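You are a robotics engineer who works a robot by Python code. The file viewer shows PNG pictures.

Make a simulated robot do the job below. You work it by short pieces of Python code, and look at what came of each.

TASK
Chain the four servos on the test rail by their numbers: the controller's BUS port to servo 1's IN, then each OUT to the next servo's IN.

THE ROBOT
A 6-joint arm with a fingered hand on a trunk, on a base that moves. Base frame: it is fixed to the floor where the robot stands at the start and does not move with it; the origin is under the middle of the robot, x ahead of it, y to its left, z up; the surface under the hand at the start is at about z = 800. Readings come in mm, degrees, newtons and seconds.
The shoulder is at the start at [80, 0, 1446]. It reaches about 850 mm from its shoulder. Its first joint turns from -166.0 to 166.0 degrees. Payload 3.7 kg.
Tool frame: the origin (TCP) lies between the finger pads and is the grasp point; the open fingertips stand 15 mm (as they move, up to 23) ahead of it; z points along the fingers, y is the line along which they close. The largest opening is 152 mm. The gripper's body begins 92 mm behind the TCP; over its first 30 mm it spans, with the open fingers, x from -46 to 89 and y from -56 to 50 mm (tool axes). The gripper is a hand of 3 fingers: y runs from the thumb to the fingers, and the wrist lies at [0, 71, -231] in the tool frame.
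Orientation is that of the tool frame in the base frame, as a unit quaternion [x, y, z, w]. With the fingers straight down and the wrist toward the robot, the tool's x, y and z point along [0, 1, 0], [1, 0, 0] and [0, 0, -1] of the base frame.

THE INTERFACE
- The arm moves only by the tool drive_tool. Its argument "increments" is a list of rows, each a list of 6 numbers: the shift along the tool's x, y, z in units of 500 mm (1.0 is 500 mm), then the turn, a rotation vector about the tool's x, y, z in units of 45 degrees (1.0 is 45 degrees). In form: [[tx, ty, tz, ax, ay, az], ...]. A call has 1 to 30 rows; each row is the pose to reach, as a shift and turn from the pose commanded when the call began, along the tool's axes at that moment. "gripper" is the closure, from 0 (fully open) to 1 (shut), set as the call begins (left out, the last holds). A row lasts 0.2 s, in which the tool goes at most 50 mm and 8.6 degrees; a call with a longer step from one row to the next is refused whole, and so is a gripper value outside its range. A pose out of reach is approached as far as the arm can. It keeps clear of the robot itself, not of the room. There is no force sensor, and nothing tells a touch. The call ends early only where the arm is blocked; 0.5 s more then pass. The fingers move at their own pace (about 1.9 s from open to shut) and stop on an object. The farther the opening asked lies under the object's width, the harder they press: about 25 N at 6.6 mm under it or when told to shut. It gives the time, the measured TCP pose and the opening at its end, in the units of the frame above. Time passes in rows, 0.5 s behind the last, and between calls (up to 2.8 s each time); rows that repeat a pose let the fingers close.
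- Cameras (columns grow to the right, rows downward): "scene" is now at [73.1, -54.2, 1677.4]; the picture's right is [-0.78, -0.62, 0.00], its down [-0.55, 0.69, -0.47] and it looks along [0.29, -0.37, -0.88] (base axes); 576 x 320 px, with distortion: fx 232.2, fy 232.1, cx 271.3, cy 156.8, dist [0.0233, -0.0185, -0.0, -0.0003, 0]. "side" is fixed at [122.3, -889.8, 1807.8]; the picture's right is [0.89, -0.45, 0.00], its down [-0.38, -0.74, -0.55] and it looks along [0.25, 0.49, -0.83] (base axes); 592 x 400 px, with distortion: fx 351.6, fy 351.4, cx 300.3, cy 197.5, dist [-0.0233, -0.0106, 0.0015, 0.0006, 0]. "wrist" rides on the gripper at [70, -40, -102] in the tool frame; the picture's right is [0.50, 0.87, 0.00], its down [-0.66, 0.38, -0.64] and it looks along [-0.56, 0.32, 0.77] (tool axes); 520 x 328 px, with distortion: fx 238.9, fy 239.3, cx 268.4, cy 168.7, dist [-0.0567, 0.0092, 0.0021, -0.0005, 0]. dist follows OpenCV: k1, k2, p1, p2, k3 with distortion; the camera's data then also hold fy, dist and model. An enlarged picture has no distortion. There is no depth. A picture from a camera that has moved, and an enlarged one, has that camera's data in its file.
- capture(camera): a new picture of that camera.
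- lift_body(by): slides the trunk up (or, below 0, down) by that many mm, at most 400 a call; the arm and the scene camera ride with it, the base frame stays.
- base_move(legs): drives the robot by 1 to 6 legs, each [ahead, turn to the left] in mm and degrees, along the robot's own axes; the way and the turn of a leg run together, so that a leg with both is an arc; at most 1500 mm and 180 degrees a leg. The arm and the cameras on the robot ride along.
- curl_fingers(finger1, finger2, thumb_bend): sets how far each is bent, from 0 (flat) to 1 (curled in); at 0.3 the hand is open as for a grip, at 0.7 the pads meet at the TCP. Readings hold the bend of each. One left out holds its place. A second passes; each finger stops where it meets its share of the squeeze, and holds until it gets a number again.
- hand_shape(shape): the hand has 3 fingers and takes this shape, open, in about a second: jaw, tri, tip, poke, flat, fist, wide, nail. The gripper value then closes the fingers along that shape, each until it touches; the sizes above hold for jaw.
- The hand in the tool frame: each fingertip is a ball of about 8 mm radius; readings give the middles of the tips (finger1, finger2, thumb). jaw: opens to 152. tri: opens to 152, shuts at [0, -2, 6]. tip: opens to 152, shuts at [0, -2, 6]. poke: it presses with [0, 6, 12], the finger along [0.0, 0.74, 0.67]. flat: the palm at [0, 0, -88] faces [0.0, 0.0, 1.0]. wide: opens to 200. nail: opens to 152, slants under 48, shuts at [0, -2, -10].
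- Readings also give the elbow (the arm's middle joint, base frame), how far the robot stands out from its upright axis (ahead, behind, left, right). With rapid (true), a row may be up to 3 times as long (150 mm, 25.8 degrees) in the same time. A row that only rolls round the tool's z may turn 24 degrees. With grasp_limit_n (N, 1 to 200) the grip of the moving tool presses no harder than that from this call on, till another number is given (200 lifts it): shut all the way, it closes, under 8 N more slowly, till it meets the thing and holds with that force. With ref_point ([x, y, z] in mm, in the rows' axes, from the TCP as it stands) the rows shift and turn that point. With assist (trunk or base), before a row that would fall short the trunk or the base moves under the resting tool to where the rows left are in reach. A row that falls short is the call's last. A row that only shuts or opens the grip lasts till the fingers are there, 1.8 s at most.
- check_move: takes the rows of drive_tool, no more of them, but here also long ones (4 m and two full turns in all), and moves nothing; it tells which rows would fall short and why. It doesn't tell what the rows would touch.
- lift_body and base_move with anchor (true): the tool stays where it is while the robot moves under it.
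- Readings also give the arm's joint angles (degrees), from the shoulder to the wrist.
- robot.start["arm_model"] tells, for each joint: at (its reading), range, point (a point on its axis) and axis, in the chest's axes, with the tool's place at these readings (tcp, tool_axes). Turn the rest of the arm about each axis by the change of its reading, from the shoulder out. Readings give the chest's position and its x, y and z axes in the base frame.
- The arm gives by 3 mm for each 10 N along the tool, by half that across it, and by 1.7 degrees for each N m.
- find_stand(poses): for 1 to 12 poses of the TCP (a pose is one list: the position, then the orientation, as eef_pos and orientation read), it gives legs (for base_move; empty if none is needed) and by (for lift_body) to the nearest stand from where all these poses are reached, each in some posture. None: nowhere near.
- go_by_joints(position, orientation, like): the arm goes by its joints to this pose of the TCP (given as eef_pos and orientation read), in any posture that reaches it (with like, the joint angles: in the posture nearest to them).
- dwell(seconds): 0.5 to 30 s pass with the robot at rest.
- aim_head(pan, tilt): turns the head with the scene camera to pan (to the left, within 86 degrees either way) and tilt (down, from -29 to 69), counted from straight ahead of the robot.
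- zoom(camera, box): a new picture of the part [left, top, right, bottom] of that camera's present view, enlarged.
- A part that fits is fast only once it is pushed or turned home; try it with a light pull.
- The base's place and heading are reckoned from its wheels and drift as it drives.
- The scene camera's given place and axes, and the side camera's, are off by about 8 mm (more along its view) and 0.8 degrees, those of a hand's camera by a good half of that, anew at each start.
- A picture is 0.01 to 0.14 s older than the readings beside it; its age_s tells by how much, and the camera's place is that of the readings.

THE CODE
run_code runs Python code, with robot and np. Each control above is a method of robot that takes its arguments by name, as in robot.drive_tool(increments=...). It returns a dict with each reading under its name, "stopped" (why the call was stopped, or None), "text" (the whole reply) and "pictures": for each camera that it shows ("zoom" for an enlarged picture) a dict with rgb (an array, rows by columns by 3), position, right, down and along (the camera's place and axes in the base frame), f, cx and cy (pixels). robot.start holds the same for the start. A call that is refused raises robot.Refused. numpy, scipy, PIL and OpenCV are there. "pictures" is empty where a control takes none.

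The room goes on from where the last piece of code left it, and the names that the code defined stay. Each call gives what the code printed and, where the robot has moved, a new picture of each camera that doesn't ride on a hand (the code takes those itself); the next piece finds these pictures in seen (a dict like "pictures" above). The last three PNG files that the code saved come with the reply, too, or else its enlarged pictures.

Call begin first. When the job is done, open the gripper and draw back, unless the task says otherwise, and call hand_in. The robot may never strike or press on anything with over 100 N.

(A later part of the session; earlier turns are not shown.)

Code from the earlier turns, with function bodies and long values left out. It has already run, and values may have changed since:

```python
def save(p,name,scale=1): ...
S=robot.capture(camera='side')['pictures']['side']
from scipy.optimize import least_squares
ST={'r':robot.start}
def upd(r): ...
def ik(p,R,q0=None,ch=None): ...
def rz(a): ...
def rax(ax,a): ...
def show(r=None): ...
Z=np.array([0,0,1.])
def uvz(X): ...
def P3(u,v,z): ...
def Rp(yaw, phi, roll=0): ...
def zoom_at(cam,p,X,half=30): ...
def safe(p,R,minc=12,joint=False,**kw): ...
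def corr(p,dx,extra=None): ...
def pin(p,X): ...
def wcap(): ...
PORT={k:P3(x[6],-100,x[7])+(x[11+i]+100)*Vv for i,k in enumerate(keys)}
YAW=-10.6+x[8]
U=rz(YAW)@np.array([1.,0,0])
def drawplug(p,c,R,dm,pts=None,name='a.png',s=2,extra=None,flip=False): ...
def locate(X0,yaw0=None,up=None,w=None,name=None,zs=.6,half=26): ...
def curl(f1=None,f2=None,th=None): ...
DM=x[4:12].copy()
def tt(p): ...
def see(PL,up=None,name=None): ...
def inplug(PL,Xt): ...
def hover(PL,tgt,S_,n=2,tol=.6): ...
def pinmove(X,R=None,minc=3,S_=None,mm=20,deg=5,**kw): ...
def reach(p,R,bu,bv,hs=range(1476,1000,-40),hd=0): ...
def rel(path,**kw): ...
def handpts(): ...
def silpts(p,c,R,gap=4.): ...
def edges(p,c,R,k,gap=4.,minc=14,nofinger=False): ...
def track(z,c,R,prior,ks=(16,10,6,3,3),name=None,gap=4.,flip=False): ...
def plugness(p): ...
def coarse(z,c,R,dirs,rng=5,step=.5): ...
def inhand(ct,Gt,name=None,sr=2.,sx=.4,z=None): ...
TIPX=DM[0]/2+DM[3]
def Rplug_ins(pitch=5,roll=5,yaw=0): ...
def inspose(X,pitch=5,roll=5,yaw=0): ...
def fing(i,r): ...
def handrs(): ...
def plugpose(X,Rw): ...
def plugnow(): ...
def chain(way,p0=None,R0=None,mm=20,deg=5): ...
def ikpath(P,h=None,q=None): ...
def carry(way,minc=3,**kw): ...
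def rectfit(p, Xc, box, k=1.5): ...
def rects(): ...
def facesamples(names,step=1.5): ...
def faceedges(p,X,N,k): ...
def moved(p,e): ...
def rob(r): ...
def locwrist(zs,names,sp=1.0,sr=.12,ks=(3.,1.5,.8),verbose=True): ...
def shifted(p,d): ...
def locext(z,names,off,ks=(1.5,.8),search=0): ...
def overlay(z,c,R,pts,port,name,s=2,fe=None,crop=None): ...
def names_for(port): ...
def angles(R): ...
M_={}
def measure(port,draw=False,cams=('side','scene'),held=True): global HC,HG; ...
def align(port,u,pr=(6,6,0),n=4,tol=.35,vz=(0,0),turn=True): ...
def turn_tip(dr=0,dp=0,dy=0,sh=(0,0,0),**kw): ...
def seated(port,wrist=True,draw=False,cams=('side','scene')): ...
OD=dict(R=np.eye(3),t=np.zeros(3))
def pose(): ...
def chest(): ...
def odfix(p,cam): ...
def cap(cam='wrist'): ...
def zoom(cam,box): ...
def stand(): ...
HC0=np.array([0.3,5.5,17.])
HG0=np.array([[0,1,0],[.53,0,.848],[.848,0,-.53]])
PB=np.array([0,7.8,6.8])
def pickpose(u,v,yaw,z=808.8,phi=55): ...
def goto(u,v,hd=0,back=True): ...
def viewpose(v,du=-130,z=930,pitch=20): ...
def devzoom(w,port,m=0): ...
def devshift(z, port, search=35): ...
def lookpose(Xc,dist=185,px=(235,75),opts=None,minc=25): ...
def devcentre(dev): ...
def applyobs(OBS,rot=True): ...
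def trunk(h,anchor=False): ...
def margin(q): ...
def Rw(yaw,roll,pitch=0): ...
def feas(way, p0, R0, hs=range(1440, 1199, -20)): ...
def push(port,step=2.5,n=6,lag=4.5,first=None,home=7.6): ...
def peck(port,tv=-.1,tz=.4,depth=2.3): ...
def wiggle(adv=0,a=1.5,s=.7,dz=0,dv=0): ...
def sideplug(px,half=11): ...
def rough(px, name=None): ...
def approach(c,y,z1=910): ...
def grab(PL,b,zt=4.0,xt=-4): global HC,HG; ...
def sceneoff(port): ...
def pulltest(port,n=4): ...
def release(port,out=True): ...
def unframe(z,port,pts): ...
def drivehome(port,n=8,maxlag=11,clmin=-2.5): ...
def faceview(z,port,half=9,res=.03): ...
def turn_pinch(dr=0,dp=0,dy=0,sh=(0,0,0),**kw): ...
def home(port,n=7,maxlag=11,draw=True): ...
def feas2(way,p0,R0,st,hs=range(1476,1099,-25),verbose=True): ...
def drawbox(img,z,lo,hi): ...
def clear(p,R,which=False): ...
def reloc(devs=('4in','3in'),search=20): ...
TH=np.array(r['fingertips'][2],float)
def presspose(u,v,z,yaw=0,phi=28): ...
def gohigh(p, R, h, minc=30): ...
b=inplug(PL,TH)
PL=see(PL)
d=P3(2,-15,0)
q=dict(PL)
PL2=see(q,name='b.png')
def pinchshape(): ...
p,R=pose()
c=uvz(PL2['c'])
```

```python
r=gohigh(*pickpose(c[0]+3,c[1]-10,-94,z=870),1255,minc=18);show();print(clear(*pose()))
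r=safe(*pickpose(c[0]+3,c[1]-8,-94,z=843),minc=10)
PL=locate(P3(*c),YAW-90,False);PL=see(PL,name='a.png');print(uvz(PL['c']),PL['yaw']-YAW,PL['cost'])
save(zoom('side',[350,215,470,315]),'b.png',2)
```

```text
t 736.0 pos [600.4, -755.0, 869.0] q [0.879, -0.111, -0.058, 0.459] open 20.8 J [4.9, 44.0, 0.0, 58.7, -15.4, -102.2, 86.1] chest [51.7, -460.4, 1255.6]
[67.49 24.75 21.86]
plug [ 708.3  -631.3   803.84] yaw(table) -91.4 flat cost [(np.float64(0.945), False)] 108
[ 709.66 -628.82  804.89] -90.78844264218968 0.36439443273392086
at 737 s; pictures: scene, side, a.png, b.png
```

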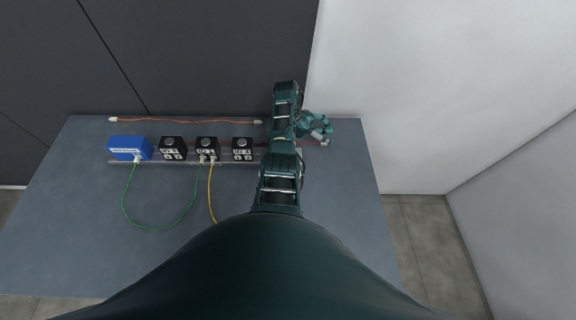

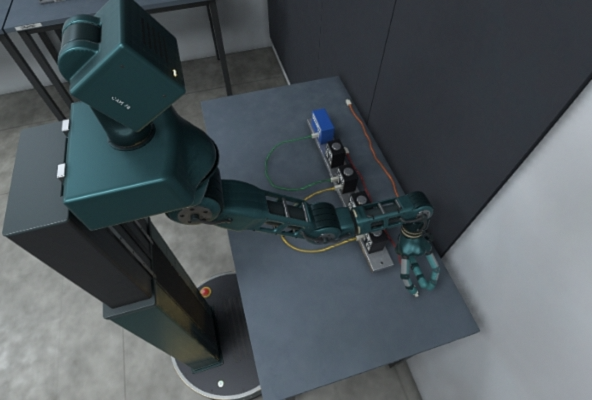

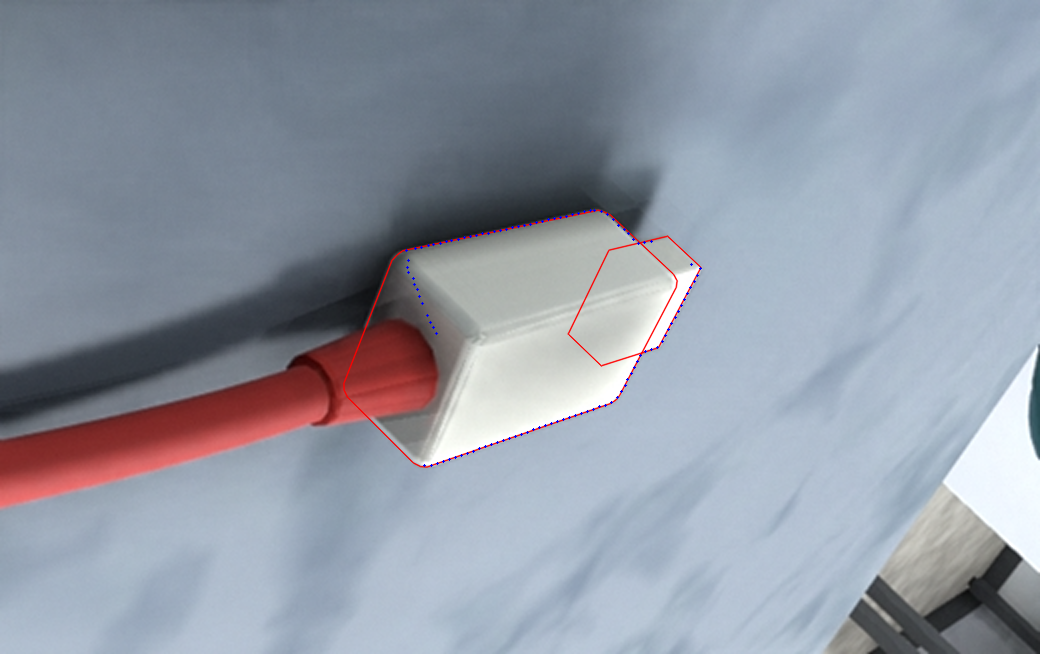

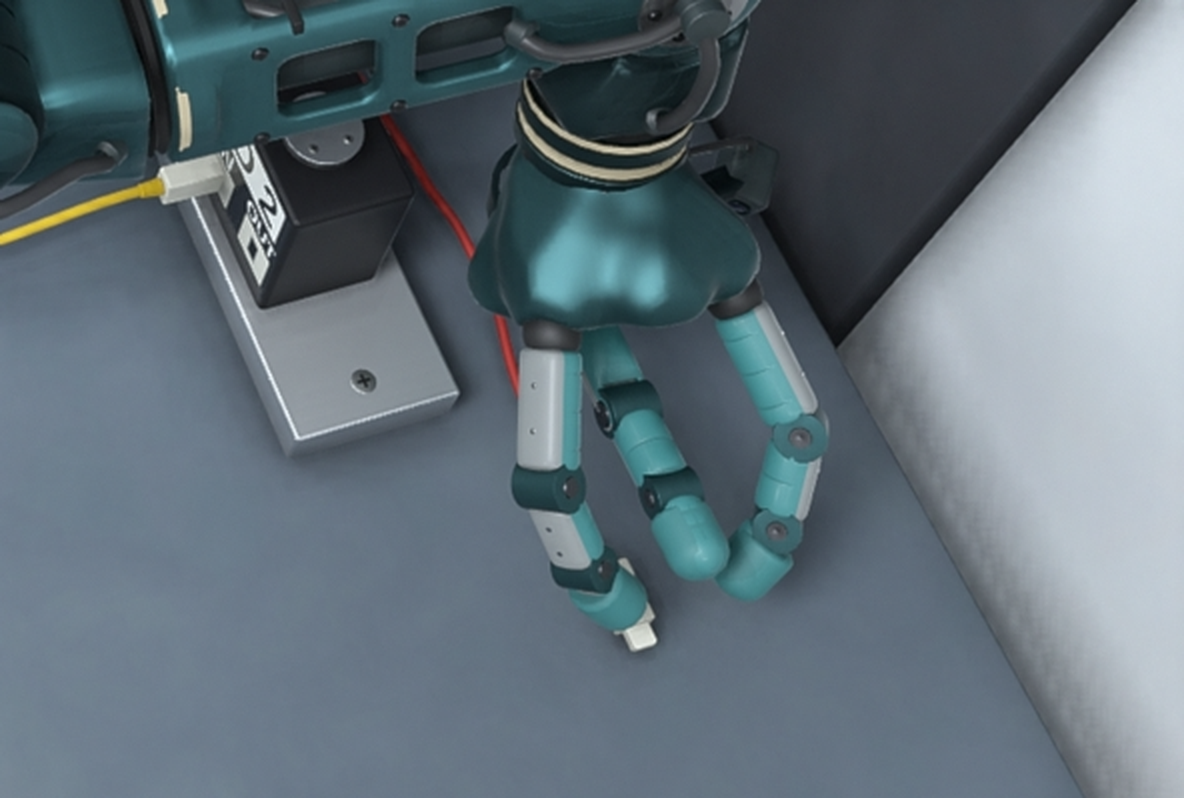

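```python
HC,HG=HC0.copy(),HG0.copy();st=(116.8,-437.8,.35)
wayA=[(PL['c']+Z*25,Rw(-93,0)),(P3(712,-690,900),Rw(-88,0,-5)),(P3(712,-720,1080),Rw(-75,0,-25)),(P3(705,-740,1200),Rw(-65,0,-45)),(P3(700,-745,1310),Rw(-60,0,-55)),(P3(560,-745,1310),Rw(-70,0,-60))]
o=feas2(wayA,PL['c'],Rw(-93,0),st)
wayB=[(P3(420,-730,1300),Rw(-75,0,-60)),(P3(330,-660,1130),Rw(-85,0,-35)),(P3(340,-560,1000),Rw(-70,0,-15)),(P3(430,-500,920),Rw(-40,10,0)),(P3(490,-480,900),Rw(-15,45,7)),(P3(530,-475,890),Rplug_ins(7,4)),(PORT['2out']-U*(TIPX+18),Rplug_ins(6,1)),(PORT['2out']-U*(TIPX-9),Rplug_ins(8,-3,6))]
for st2 in[(17,-438,0),(17,-480,0)]:
    print(st2);o=feas2(wayB,P3(460,-745,1310),Rw(-70,0,-60),st2)
```

```text
[ 710. -629.  830.] (1176, 1301, 6) [33.3  2.  23.9] [   2.   43.    0.   58.  -18. -101.   88.]
[ 712. -690.  900.] (1201, 1351, 7) [64.1 22.3 28.3] [   7.   41.    0.   63.  -23. -100.   76.]
[ 712. -720. 1080.] (1251, 1426, 8) [127.3  78.1  40.8] [   7.   34.    0.   89.  -40. -101.   52.]
[ 705. -740. 1200.] (1201, 1476, 12) [252.7 191.   73.4] [ 10.  29.   0. 106. -47. -88.  35.]
[ 700. -745. 1310.] (1101, 1476, 16) [335.  270.2  92.4] [ 14.  42.   0. 116. -44. -91.  16.]
[ 560. -745. 1310.] (1101, 1476, 16) [388.3 324.3 137. ] [ 15.  31.   0. 139. -54. -96.   9.]
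(17, -438, 0)
[ 420. -730. 1300.] (1101, 1476, 14) [378.3 343.1 345.7] [ 11.  22.   0. 143. -62. -95.  14.]
[ 330. -660. 1130.] (1426, 1476, 3) [255.  270.8 361.4] [  -7.  -13.    0.  126.  -56. -106.   72.]
[ 340. -560. 1000.] None [170.1 251.7 428.2] 
[ 430. -500.  920.] None [119.4 175.  387. ] 
[ 490. -480.  900.] (1301, 1326, 2) [ 84.8 122.8 336. ] [  32.   -6.    0.  125.   48. -109.   14.]
[ 530. -475.  890.] (1326, 1401, 4) [ 37.4  83.4 298. ] [  41.   11.    0.   65.   78. -111.  -12.]
[ 580. -475.  844.] (1126, 1326, 9) [-12.2  27.  248.2] [  36.   15.    0.   74.   87. -108.    3.]
[ 607. -475.  844.] (1126, 1276, 7) [-14.1  -0.3 219.2] [  34.   24.    0.   64.   90. -112.    6.]
(17, -480, 0)
[ 420. -730. 1300.] (1101, 1476, 12) [378.3 343.1 345.7] [  2.  17.   0. 142. -70. -95.  20.]
[ 330. -660. 1130.] (1476, 1476, 1) [255.  270.8 361.4] [ -18.  -12.    0.  120.  -56. -111.   83.]
[ 340. -560. 1000.] (1476, 1476, 1) [170.1 251.7 428.2] [ -36.  -15.    0.  112.  -33. -105.  100.]
[ 430. -500.  920.] None [119.4 175.  387. ] 
[ 490. -480.  900.] (1301, 1326, 2) [ 84.8 122.8 336. ] [  23.  -10.    0.  128.   46. -103.   19.]
[ 530. -475.  890.] (1251, 1426, 8) [ 37.4  83.4 298. ] [  35.    4.    0.   79.   82. -106.   -3.]
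[ 580. -475.  844.] (1126, 1351, 10) [-12.2  27.  248.2] [  30.   10.    0.   80.   87. -103.    6.]
[ 607. -475.  844.] (1126, 1301, 8) [-14.1  -0.3 219.2] [  29.   19.    0.   71.   91. -107.    9.]
at 737 s; pictures: none, as the robot has not moved
```

```python
def cands(X,st,h,yaws=range(-110,11,15),pitches=(-60,-45,-30,-15,0,10),roll=0,mm=5):
    ch=(P3(st[0],st[1],h),rz(YAW+st[2]));out=[]
    for y_ in yaws:
        for pt in pitches:
            a=plugpose(X,Rw(y_,roll,pt));q,e=ik(*a,np.array([0,10,0,100,-20,-90,60.]),ch)
            if e<.3 and margin(q)>mm: out.append((y_,pt,q))
    return out
st2=(17,-438,0)
for X in [(430,-735,1300),(370,-690,1170),(370,-620,1060),(400,-550,970),(450,-500,920)]:
    cs=cands(P3(*X),st2,1450);print(X,{y_:[pt for a,pt,q in cs if a==y_] for y_ in sorted({a for a,_,_ in cs})})
```

```text
(430, -735, 1300) {-110: [-60], -95: [-60, -45], -80: [-60, -45], -65: [-60, -45], -50: [-60], -35: [-60], -20: [-60], -5: [-60, -45], 10: [-60, -45]}
(370, -690, 1170) {-110: [-60], -95: [-60, -45], -80: [-60, -45, -30], -5: [-60, -45, -30], 10: [-60, -45]}
(370, -620, 1060) {-95: [-60, -45], -80: [-60, -45, -30], 10: [-60, -45, -30, -15]}
(400, -550, 970) {-110: [-30, -15], -95: [-45, -30, -15], -80: [-45, -30, -15, 0], -65: [-60, -45, -30, -15, 0], -50: [-60, 10], 10: [10]}
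(450, -500, 920) {-110: [-15, 0, 10], -95: [-15, 0, 10], -80: [-30, -15, 0, 10], -65: [-45, -30, -15, 0, 10], -50: [-45, -30, -15, 0, 10], -35: [-45, 10], -20: [-60, 10], -5: [10], 10: [-45, 10]}
at 737 s; pictures: none, as the robot has not moved
```

```python
R=Rp(-93,55,0);r=pinmove(PL['c']+rz(PL['yaw'])@[-4,0,18],R,S_=PB,minc=2)
PL,b=hover(PL,[-4,0,9],PB,3);PL=see(PL,name='b.png');b=inplug(PL,PB);print(b,clear(*pose()))
assert abs(b[1])<1.2 and abs(b[2]-9)<2.5
PL=grab(PL,b,xt=-3.5)
```

```text
hover [-2.79  0.25  9.15] 0.49
[-2.81  0.28  9.16] [ 9.89  6.19 23.59]
before closing [-3.5  -1.07  3.38] 0.44 -90.8
[[12.8, 7.0, 9.9], [-14.2, 8.2, 9.8], [0.0, 35.1, -11.0]] [0.65, 0.64, 0.77]
[[12.8, 7.0, 9.9], [-12.6, 7.6, 9.4], [0.0, 35.1, -11.0]] [0.65, 0.65, 0.77]
at 742 s; pictures: scene, side, b.png, a.png
```

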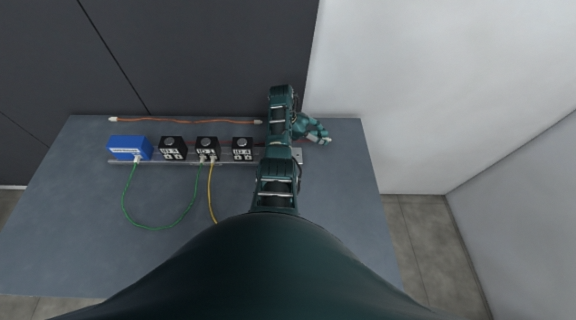

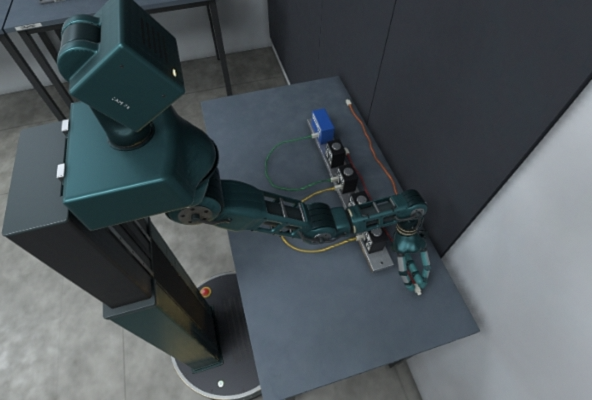

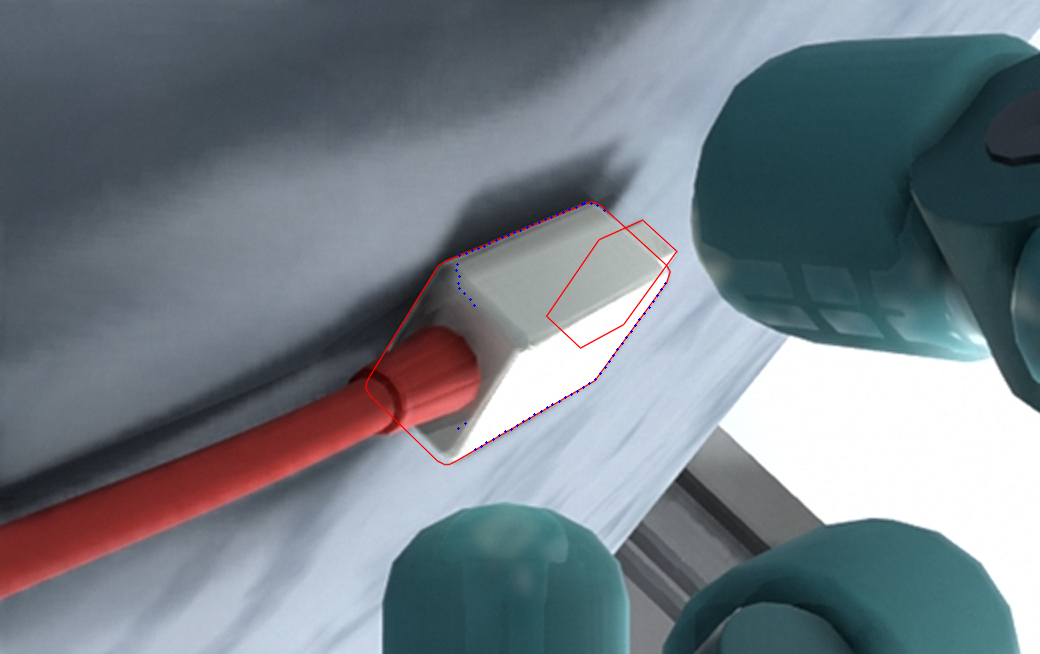

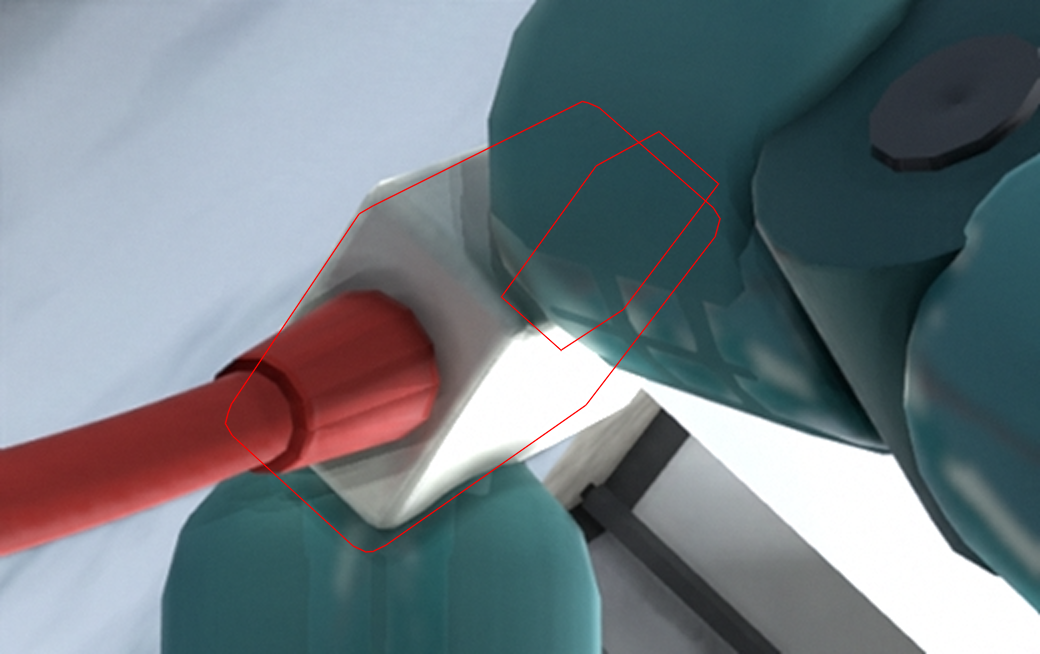

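```python
def gripview(name='a.png'):
    z=tt(zoom('wrist',[225,110,325,175]));drawplug(z,HC,HG,DM,None,name,1);print(ST['r']['fingertips'])
r=carry(wayA[1:2],minc=4,mm=15);r=trunk(1330,False)
r=carry(wayA[2:3],minc=10,mm=15);gripview()
save(zoom('side',[290,110,500,330]),'b.png',2)
```

```text
[[13.5, 7.8, 9.6], [-12.6, 7.6, 9.4], [0.0, 35.1, -11.0]]
at 747 s; pictures: scene, side, a.png, b.png
```

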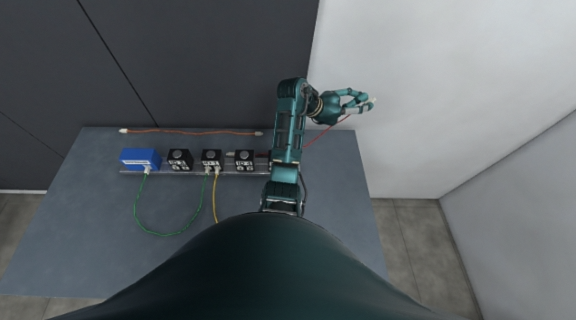

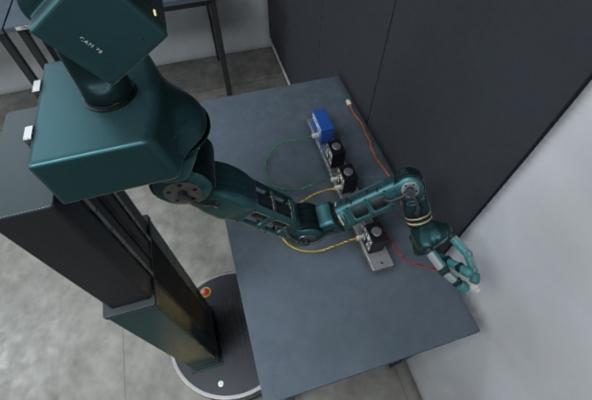

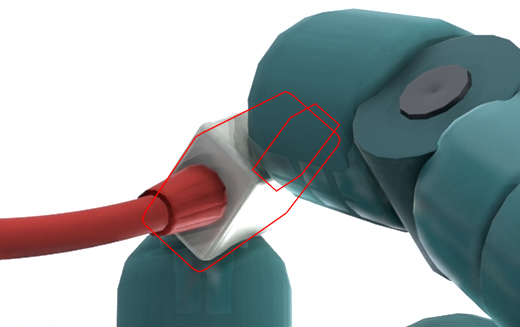

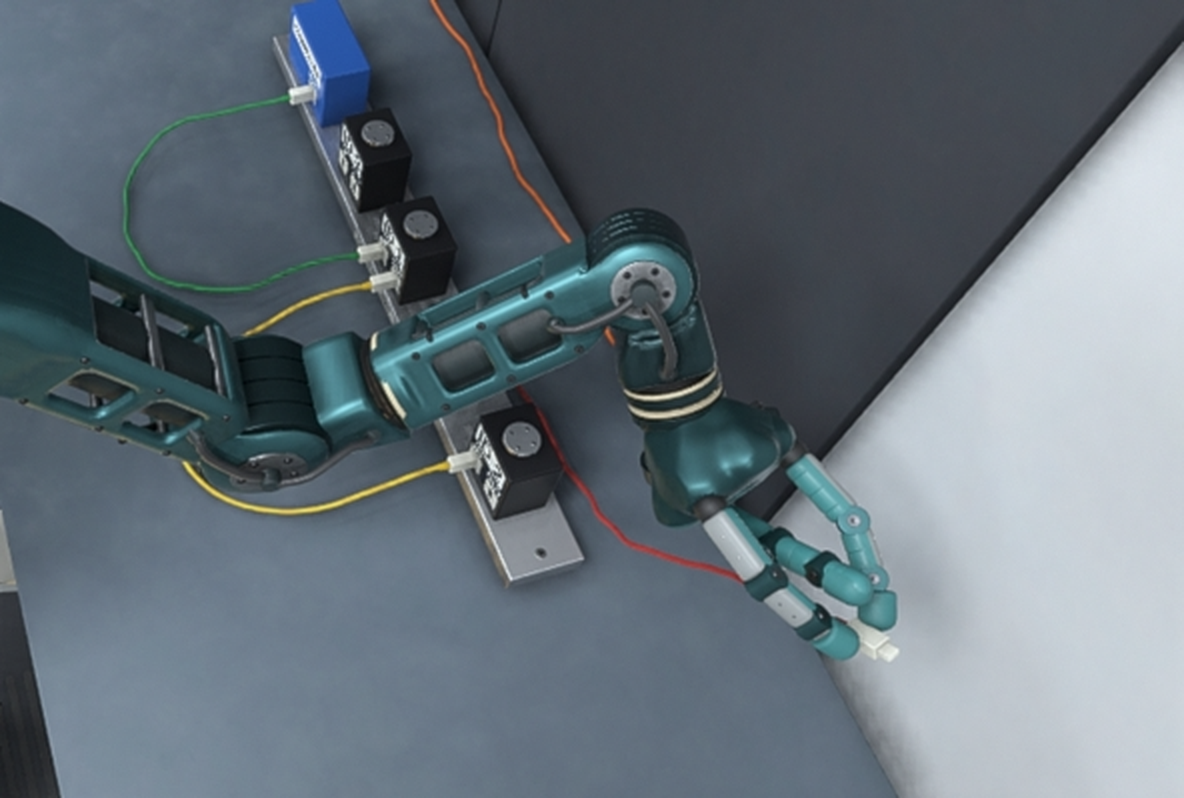

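```python
r=carry([(P3(708,-735,1110),Rw(-70,0,-42))],minc=10,mm=15);r=trunk(1420,False)
r=carry(wayA[4:5],minc=10,mm=15);gripview()
save(zoom('side',[290,150,500,370]),'b.png',2)
```

```text
[[13.5, 7.8, 9.6], [-12.6, 7.6, 9.4], [0.0, 35.1, -11.0]]
at 753 s; pictures: scene, side, a.png, b.png
```

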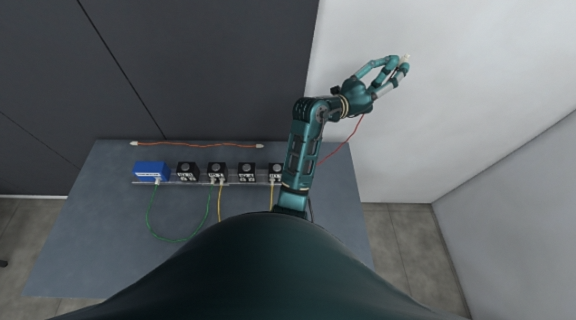

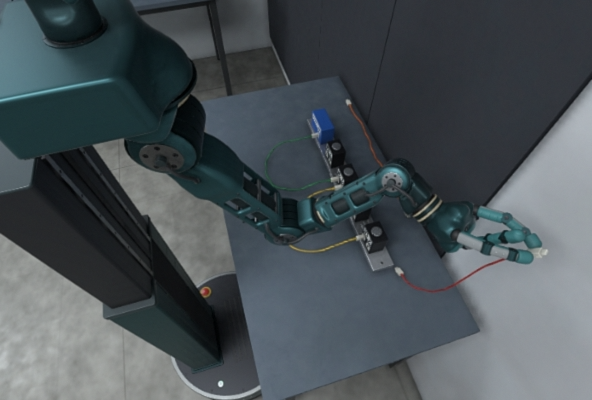

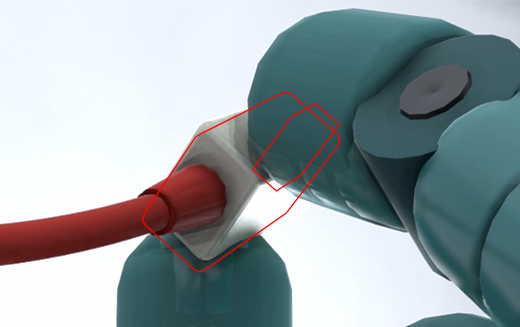

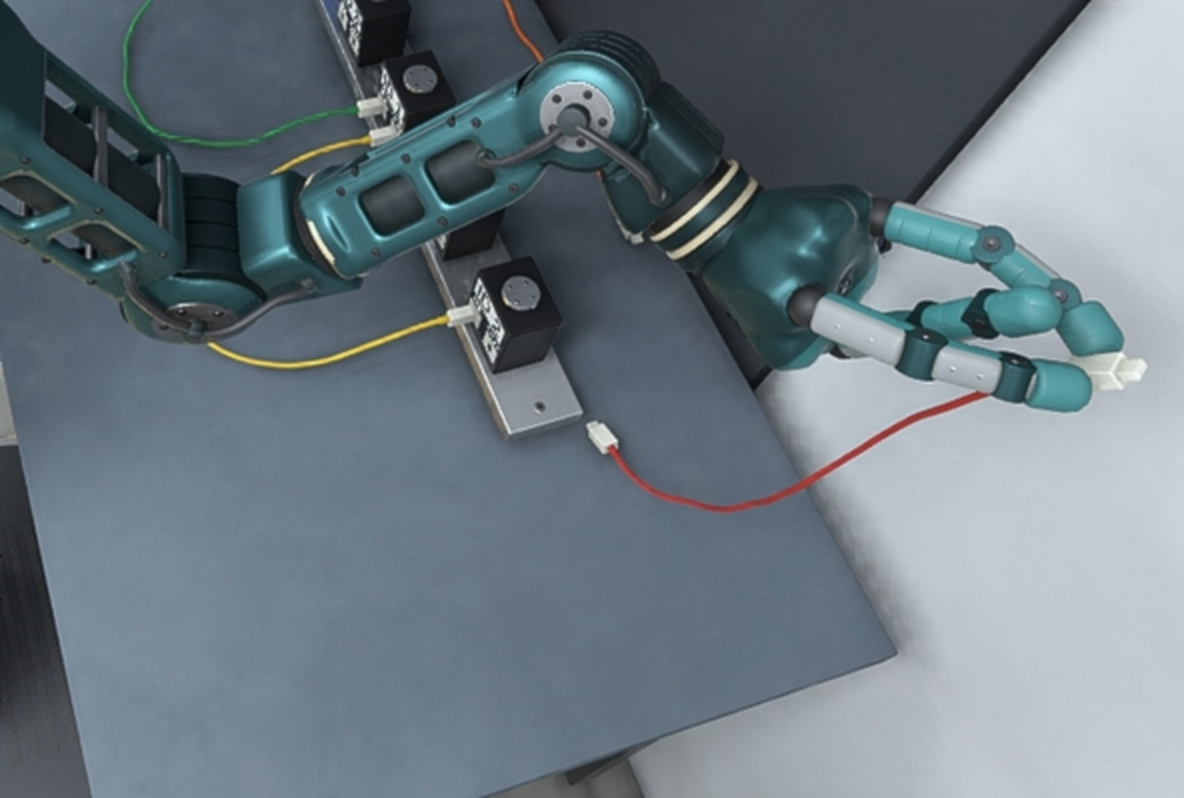

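```python
r=carry([(P3(640,-765,1312),Rw(-66,0,-58)),(P3(560,-760,1312),Rw(-72,0,-58))],minc=10,mm=15)
r=upd(robot.base_move(legs=[[-100,0]]));print(stand(),uvz(plugnow()[0]));gripview()
save(zoom('side',[270,170,490,400]),'b.png',2)
```

```text
(array([  17.6, -438.2, 1420.1]), np.float64(0.33)) [ 462.28 -756.6  1312.49]
[[13.5, 7.8, 9.6], [-12.6, 7.6, 9.4], [0.0, 35.1, -11.0]]
at 758 s; pictures: scene, side, a.png, b.png
```

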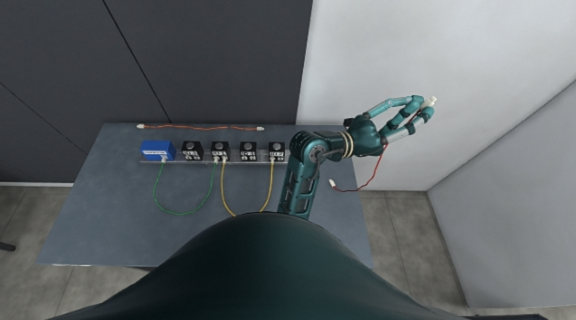

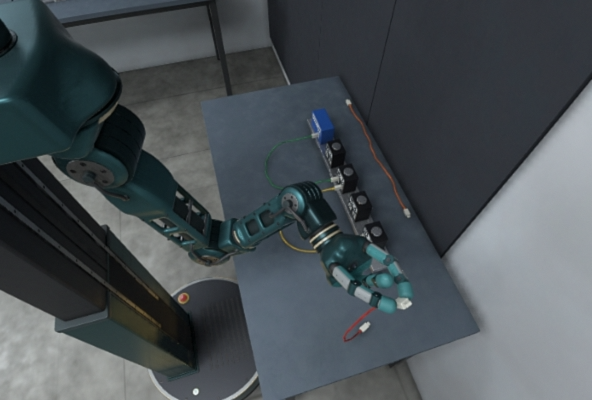

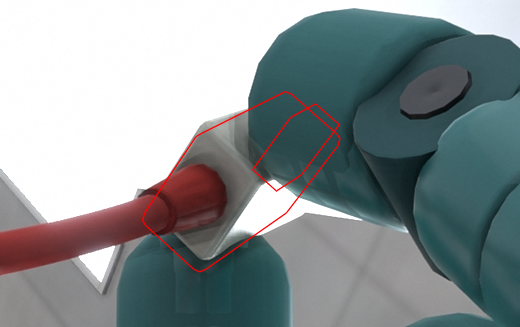

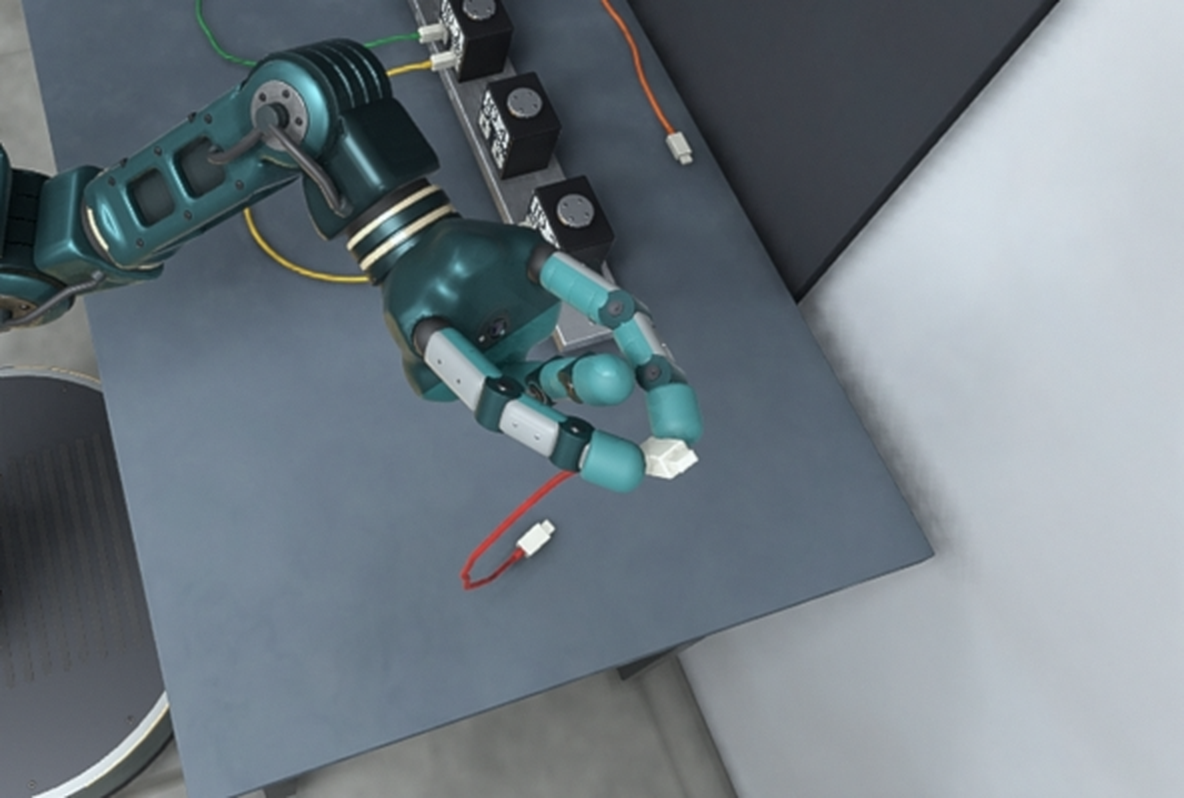

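```python
R1=rough((364,327),'a.png');st=(17.6,-438.2,.33)
for (u_,v_,y_) in[(R1[0][0],R1[0][1],R1[1]),(480,-690,0),(440,-680,-20),(420,-650,-50),(420,-620,-80)]:
    o=reach(*pickpose(u_,v_,y_),*st[:2],hs=range(1476,1100,-25));o2=reach(*pickpose(u_,v_,y_,z=860),*st[:2],hs=range(1476,1100,-25))
    print(round(u_),round(v_),round(y_),[(a[-1][0],a[0][0]) if a else None for a in(o,o2)])
wayB=[(P3(430,-735,1290),Rw(-80,0,-55)),(P3(370,-690,1170),Rw(-85,0,-45)),(P3(370,-620,1060),Rw(-88,0,-35)),(P3(400,-550,970),Rw(-85,0,-15)),(P3(450,-500,920),Rw(-65,0,0)),(P3(490,-480,900),Rw(-30,25,10)),(P3(530,-475,890),Rplug_ins(9,4))]
o=feas2(wayB,*plugnow(),st)
```

```text
rough [ 524.1  -684.48  804.78] 21.7 flat 0.04
524 -684 22 [(1226, 1426), (1276, 1476)]
480 -690 0 [(1226, 1476), (1276, 1476)]
440 -680 -20 [(1226, 1476), (1276, 1476)]
420 -650 -50 [(1226, 1476), (1276, 1476)]
420 -620 -80 [(1251, 1476), (1326, 1476)]
[ 430. -735. 1290.] (1101, 1476, 16) [376.4 335.  328.2] [  10.   31.    0.  138.  -68. -103.   11.]
[ 370. -690. 1170.] (1301, 1476, 8) [274.6 263.1 345.7] [  -0.   -1.    0.  132.  -66. -104.   51.]
[ 370. -620. 1060.] (1401, 1476, 4) [185.  189.5 374.6] [ -14.   -4.    0.  108.  -55. -108.   86.]
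[ 400. -550.  970.] (1426, 1476, 3) [140.1 149.7 352.2] [ -20.    0.    0.   96.  -33. -104.   99.]
[ 450. -500.  920.] (1401, 1476, 4) [117.  143.8 352. ] [ -19.   -1.    0.  103.  -18. -100.   81.]
[ 490. -480.  900.] (1351, 1476, 6) [ 91.6 118.1 333.4] [ 10. -11.   0. 117.  19. -88.  29.]
[ 530. -475.  890.] (1351, 1426, 4) [ 48.7  82.4 298.2] [  41.   13.    0.   58.   75. -109.  -16.]
at 758 s; pictures: a.png
```

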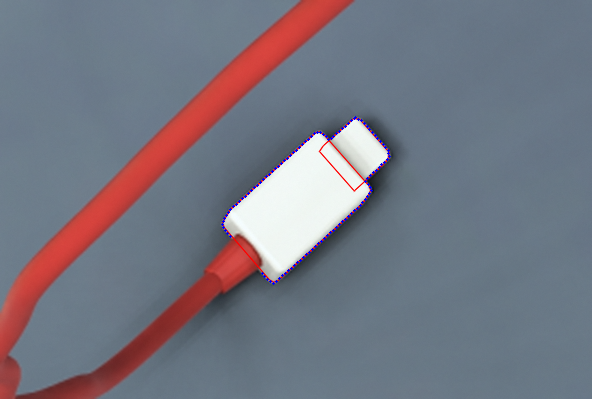

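```python
r=trunk(1445,True)
r=carry(wayB[:6],minc=10,mm=18);gripview();save(zoom('side',[240,190,460,400]),'b.png',2)
for hd in(0,-15,-30,-40):
    print(hd);o=feas2([(P3(530,-475,890),Rplug_ins(9,4)),(PORT['2out']-U*(TIPX+18),Rplug_ins(6,1)),(PORT['2out']-U*(TIPX-9),Rplug_ins(8,-3,6))],*plugnow(),(17.6,-438.2,hd))
```

```text
[[13.0, 6.7, 10.1], [-12.6, 7.6, 9.4], [0.0, 35.1, -11.0]]
0
[ 530. -475.  890.] (1351, 1426, 4) [ 48.7  82.4 298.2] [  40.   13.    0.   58.   75. -109.  -16.]
[ 580. -475.  844.] (1101, 1326, 10) [ -2.   27.1 248.7] [  36.   14.    0.   81.   89. -108.    9.]
[ 607. -475.  844.] (1101, 1276, 8) [ -3.5   3.6 220.6] [  34.   23.    0.   71.   92. -112.   13.]
-15
[ 530. -475.  890.] (1301, 1426, 6) [ 48.7  82.4 298.2] [  22.    8.    0.   70.   79. -108.   -7.]
[ 580. -475.  844.] (1101, 1326, 10) [ -2.   27.1 248.7] [  18.   12.    0.   83.   89. -105.   10.]
[ 607. -475.  844.] (1101, 1276, 8) [ -3.5   3.6 220.6] [  17.   21.    0.   74.   92. -109.   14.]
-30
[ 530. -475.  890.] (1276, 1426, 7) [ 48.7  82.4 298.2] [   4.    7.    0.   71.   80. -105.   -7.]
[ 580. -475.  844.] (1101, 1326, 10) [ -2.   27.1 248.7] [  -0.   12.    0.   84.   88. -102.   11.]
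[ 607. -475.  844.] (1101, 1276, 8) [ -3.5   3.6 220.6] [  -1.   21.    0.   75.   92. -106.   14.]
-40
[ 530. -475.  890.] (1276, 1426, 7) [ 48.7  82.4 298.2] [  -9.    7.    0.   71.   81. -102.   -6.]
[ 580. -475.  844.] (1101, 1326, 10) [ -2.   27.1 248.7] [ -12.   12.    0.   83.   88. -100.   11.]
[ 607. -475.  844.] (1101, 1276, 8) [ -3.5   3.6 220.6] [ -13.   21.    0.   74.   92. -105.   14.]
at 768 s; pictures: scene, side, a.png, b.png
```

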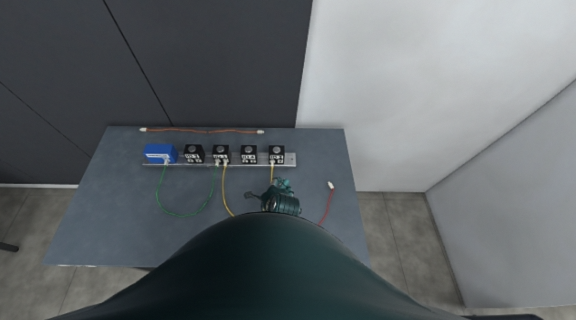

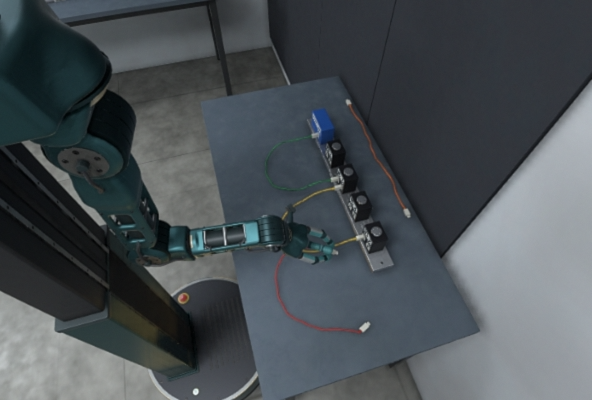

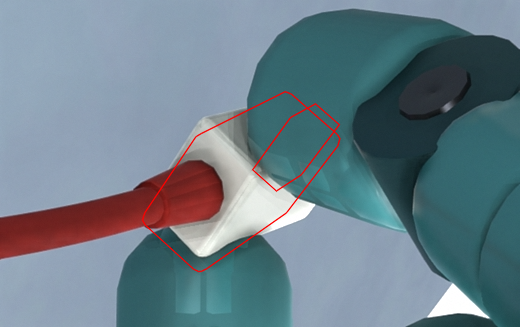

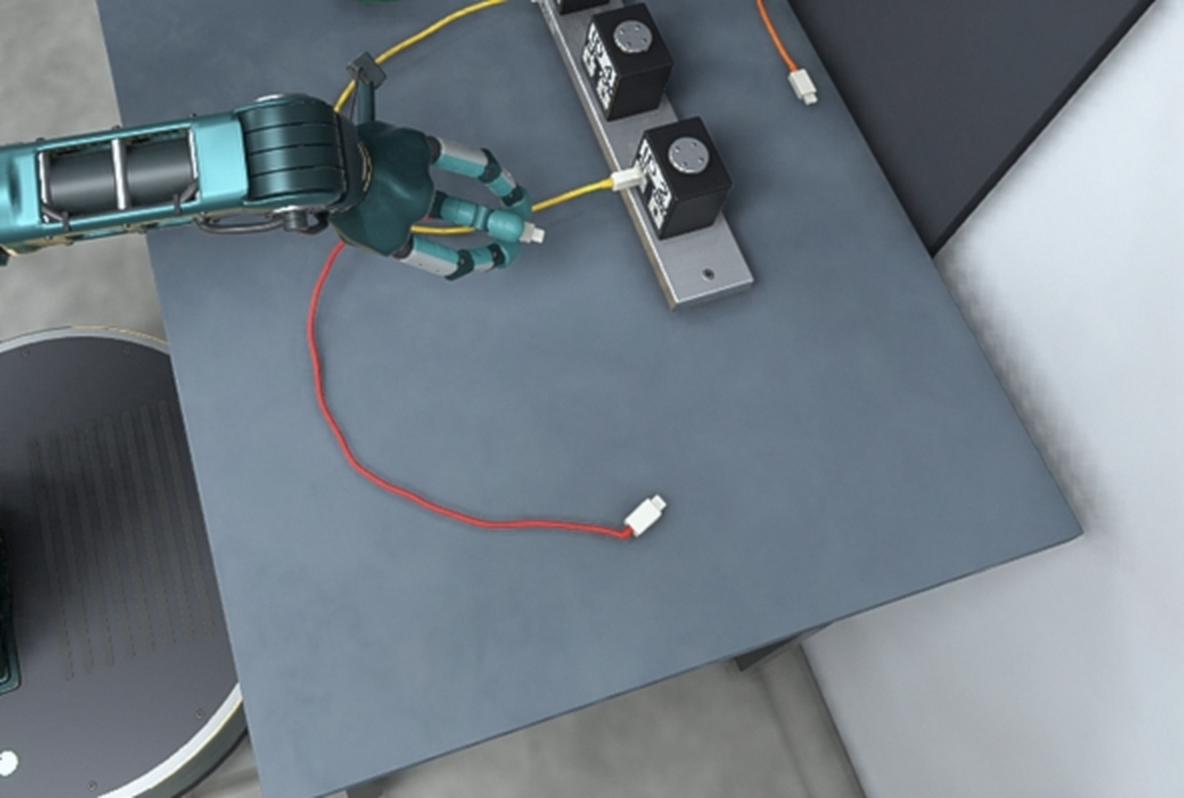

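```python
r=trunk(1390,True)
r=upd(robot.base_move(legs=[[0,-30]],anchor=True));print(stand(),uvz(plugnow()[0]),r['stopped'])
r=carry([(P3(530,-478,895),Rplug_ins(9,4))],minc=10)
r=trunk(1300,True);r=upd(robot.aim_head(pan=32,tilt=50))
w=wcap();z=devzoom(w,'2in',20);Xc,Xs,sc,n=devshift(z,'2in',15);print(uvz(Xc-Xs),sc,n);save(z,'a.png');OB1=('2in',Xc,Xs)
z=devzoom(w,'4in',20);Xc,Xs,sc,n=devshift(z,'4in',15);print(uvz(Xc-Xs),sc,n);save(z,'b.png');OB2=('4in',Xc,Xs)
```

```text
(array([  17.6, -438.4, 1391.2]), np.float64(-30.34)) [ 490.74 -485.4   900.17] None
[ 1.62  7.35 -1.03] 40.939236 97
[-0.12  7.06 -0.77] 89.592476 206
at 781 s; pictures: scene, side, a.png, b.png
```

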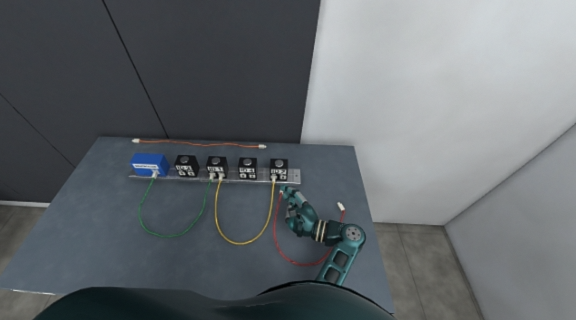

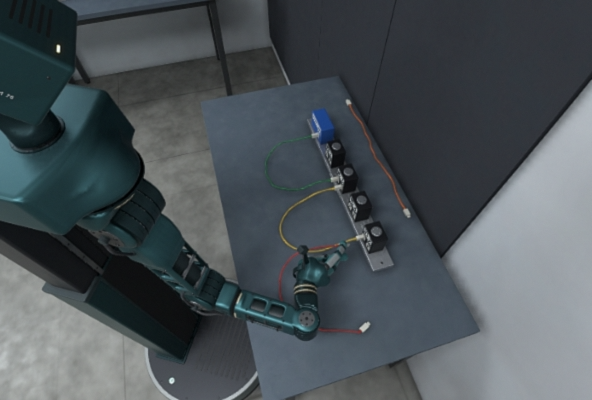

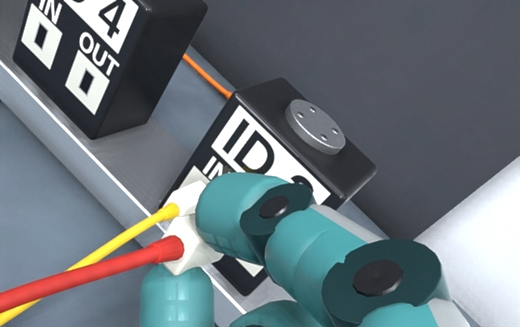

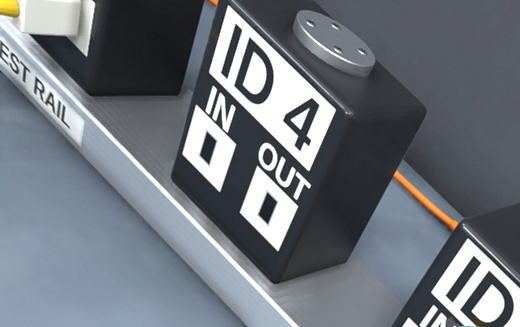

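```python
def odrot(deg,sh=(0,0,0)):
    c=chest()[0];E=rz(deg);t=c-E@c+P3(*sh);t[2]=0;OD['R'],OD['t']=E@OD['R'],E@OD['t']+t;print(stand())
odrot(.68,(.6,0,0))
HC=np.array([0.2,6.3,19.5]);HG=HG0@rax([0,1,0],-8);print(np.round(HG,2).tolist())
gripview('d.png')
r=trunk(1265,True)
r=carry([(PORT['2out']-U*(TIPX+30)+Z*10,Rplug_ins(7,3))],minc=3);print(r['fingertips'],clear(*pose()))
sceneoff('2out');M_['tip']=np.array([-30.,0,0])
for k in range(4): measure('2out',draw=k==3)
print(HC,np.round(HG,2).tolist())
```

```text
(array([  18.6, -438.8, 1304. ]), np.float64(-29.63))
[[0.0, 1.0, 0.0], [0.64, 0.0, 0.77], [0.77, 0.0, -0.64]]
[[13.0, 6.7, 10.1], [-12.6, 7.6, 9.4], [0.0, 35.1, -11.0]]
[[13.0, 6.7, 10.1], [-12.6, 7.6, 9.4], [0.0, 35.1, -11.0]] [  9.17  43.59 262.3 ]
cams [-0.0034, -0.0073] 237 [-0.0133, 0.0033] 222
tip [-29.23  -1.34   3.81] pitch,roll,yaw [ 8.4  6.1 -0.5] | hand shift [-1.46  1.04  2.06] n 128 [('wrist', 76), ('side', 51), ('scene', 29)] fix [-0.9 -0.2 -0.4]
tip [-29.2   -1.3    3.67] pitch,roll,yaw [ 8.6  6.2 -0.4] | hand shift [-0.08  0.02  0.09] n 128 [('wrist', 77), ('side', 50), ('scene', 29)] fix [-0.9 -0.2 -0.4]
tip [-29.35  -1.5    4.1 ] pitch,roll,yaw [ 8.6  6.3 -0.9] | hand shift [ 0.44 -0.12 -0.72] n 128 [('wrist', 78), ('side', 51), ('scene', 30)] fix [-0.5  0.1 -0.5]
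tip [-29.36  -1.51   4.12] pitch,roll,yaw [ 8.5  6.4 -0.9] | hand shift [-0.    0.    0.01] n 128 [('wrist', 78), ('side', 51), ('scene', 29)] fix [-0.5  0.1 -0.5]
[-0.9   7.24 20.94] [[-0.03, 1.0, 0.06], [0.65, -0.02, 0.76], [0.76, 0.06, -0.65]]
at 783 s; pictures: scene, side, a.png, b.png, c.png
```

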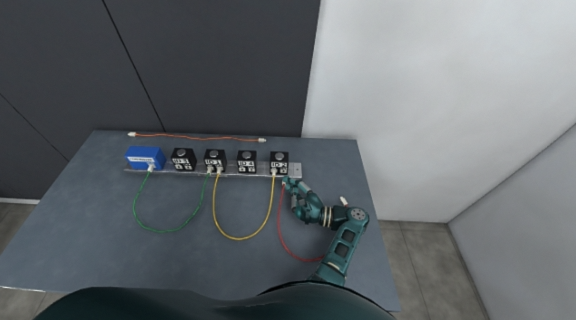

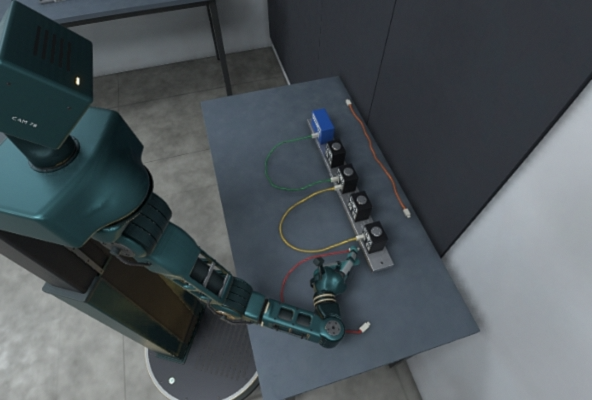

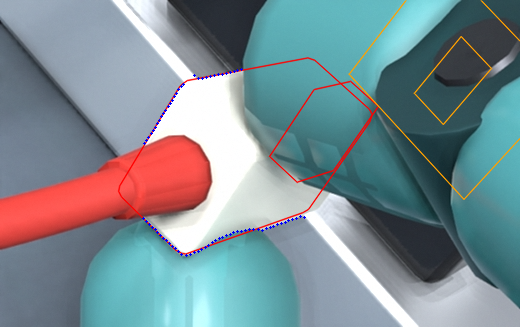

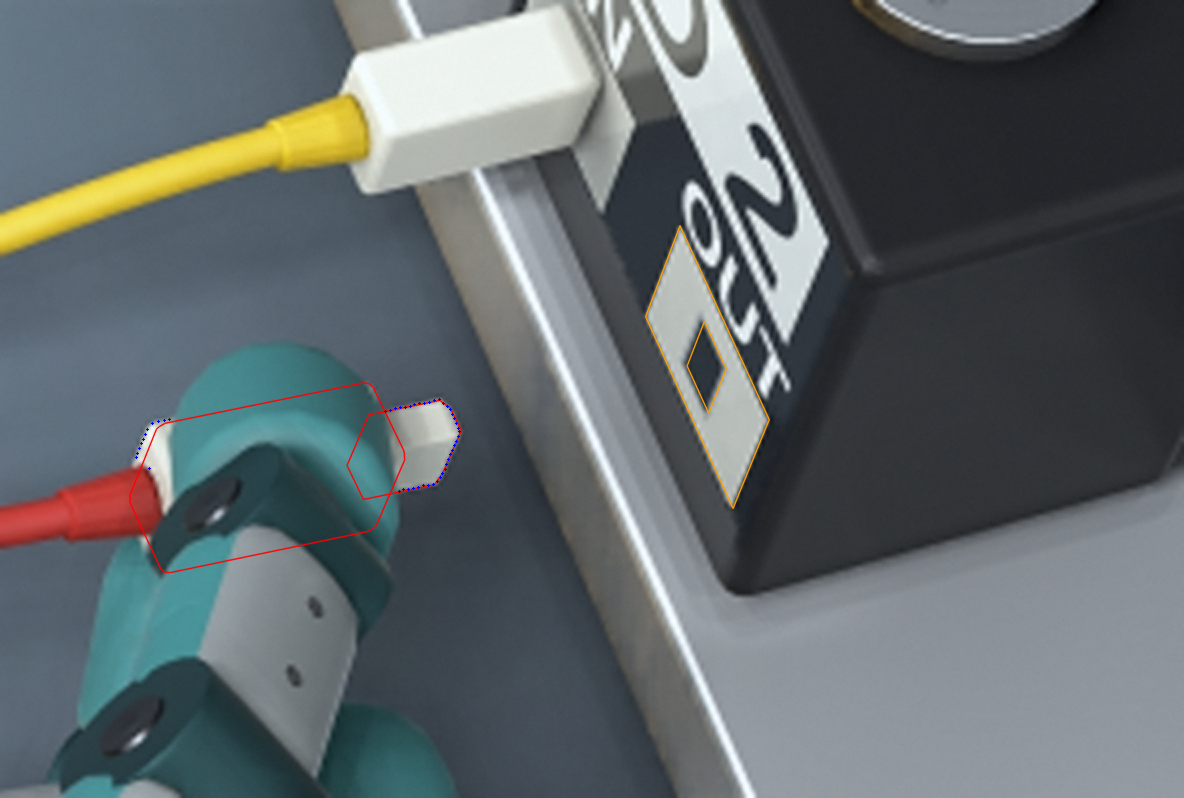

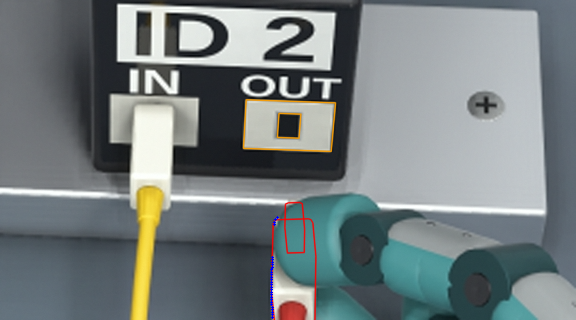

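```python
obs=[];offs={'bus':(-0.01008,0.00033),'3in':(-0.0107,0.001),'1in':(-0.0114,0.0017),'4in':(-0.0123,0.0025),'2in':(-0.0133,0.0032)}
for dev,o in offs.items():
    z=zoom_at('side',shifted(S,np.array(o)*S['f']),devcentre(dev),42);d,n=locext(z,names_for(dev),o,ks=(2.5,1.2,.8));X,N=facesamples(names_for(dev),1.)
    mm=np.linalg.norm(X.mean(0)-z['position'])/z['f'];A,uv,nn=faceedges(shifted(z,d*z['f']),X,N,max(2.5,.8/mm));obs.append((z,mm,A,uv,nn));print(dev,np.round(d,4),n)
# plugs seen on the table by both cameras: (side estimate, OFF then, wrist estimate)
tp_=[((280.32,-109.65),(-0.0114,0.0017),(277.7,-113.8)),((277.91,-647.73),(-0.0114,0.0017),(281.7,-649.6)),((705.22,-628.6),(-0.0133,0.0032),(708.3,-628.9))]
tpx=[(pin(shifted(S,np.array(o)*S['f']),P3(*a,804.8)[None])[0],P3(*b,804.8)) for a,o,b in tp_]
def res(x):
    out=[rob(((pin(corr(z,x),A)-uv)*nn).sum(1)*mm/.15)*.5 for z,mm,A,uv,nn in obs]
    out+=[(pin(corr(S,x),X[None])[0]-px)*3.1/1.5 for px,X in tpx]
    return np.concatenate(out+[x[:3]/np.array([8,8,15]),x[3:]/.8])
s0=least_squares(lambda x:np.concatenate([((pin(corr(z,x),A)-uv)*nn).sum(1)*mm for z,mm,A,uv,nn in obs]+[x[:3]/8,x[3:]/.8]),np.zeros(6))
s=least_squares(res,s0.x);print(s.x)
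for z,mm,A,uv,nn in obs: e=((pin(corr(z,s.x),A)-uv)*nn).sum(1)*mm;print(np.round([e.mean(),e.std()],2))
print([np.round((pin(corr(S,s.x),X[None])[0]-px)*3.1,1) for px,X in tpx]);SDX=s.x
```

```text
bus [-0.01  0.  ] 243
3in [-0.01  0.  ] 302
1in [-0.01  0.  ] 255
4in [-0.01  0.  ] 302
2in [-0.01  0.  ] 283
[ 3.31 -4.05  4.08 -0.15  0.53 -0.49]
[-0.01  0.04]
[0.02 0.06]
[0.01 0.08]
[0.01 0.07]
[0.01 0.08]
[array([-2.9,  0.5]), array([-0.8,  2. ]), array([1.6, 0.6])]
at 783 s; pictures: 2423_zoom.png, 2424_zoom.png, 2425_zoom.png
```

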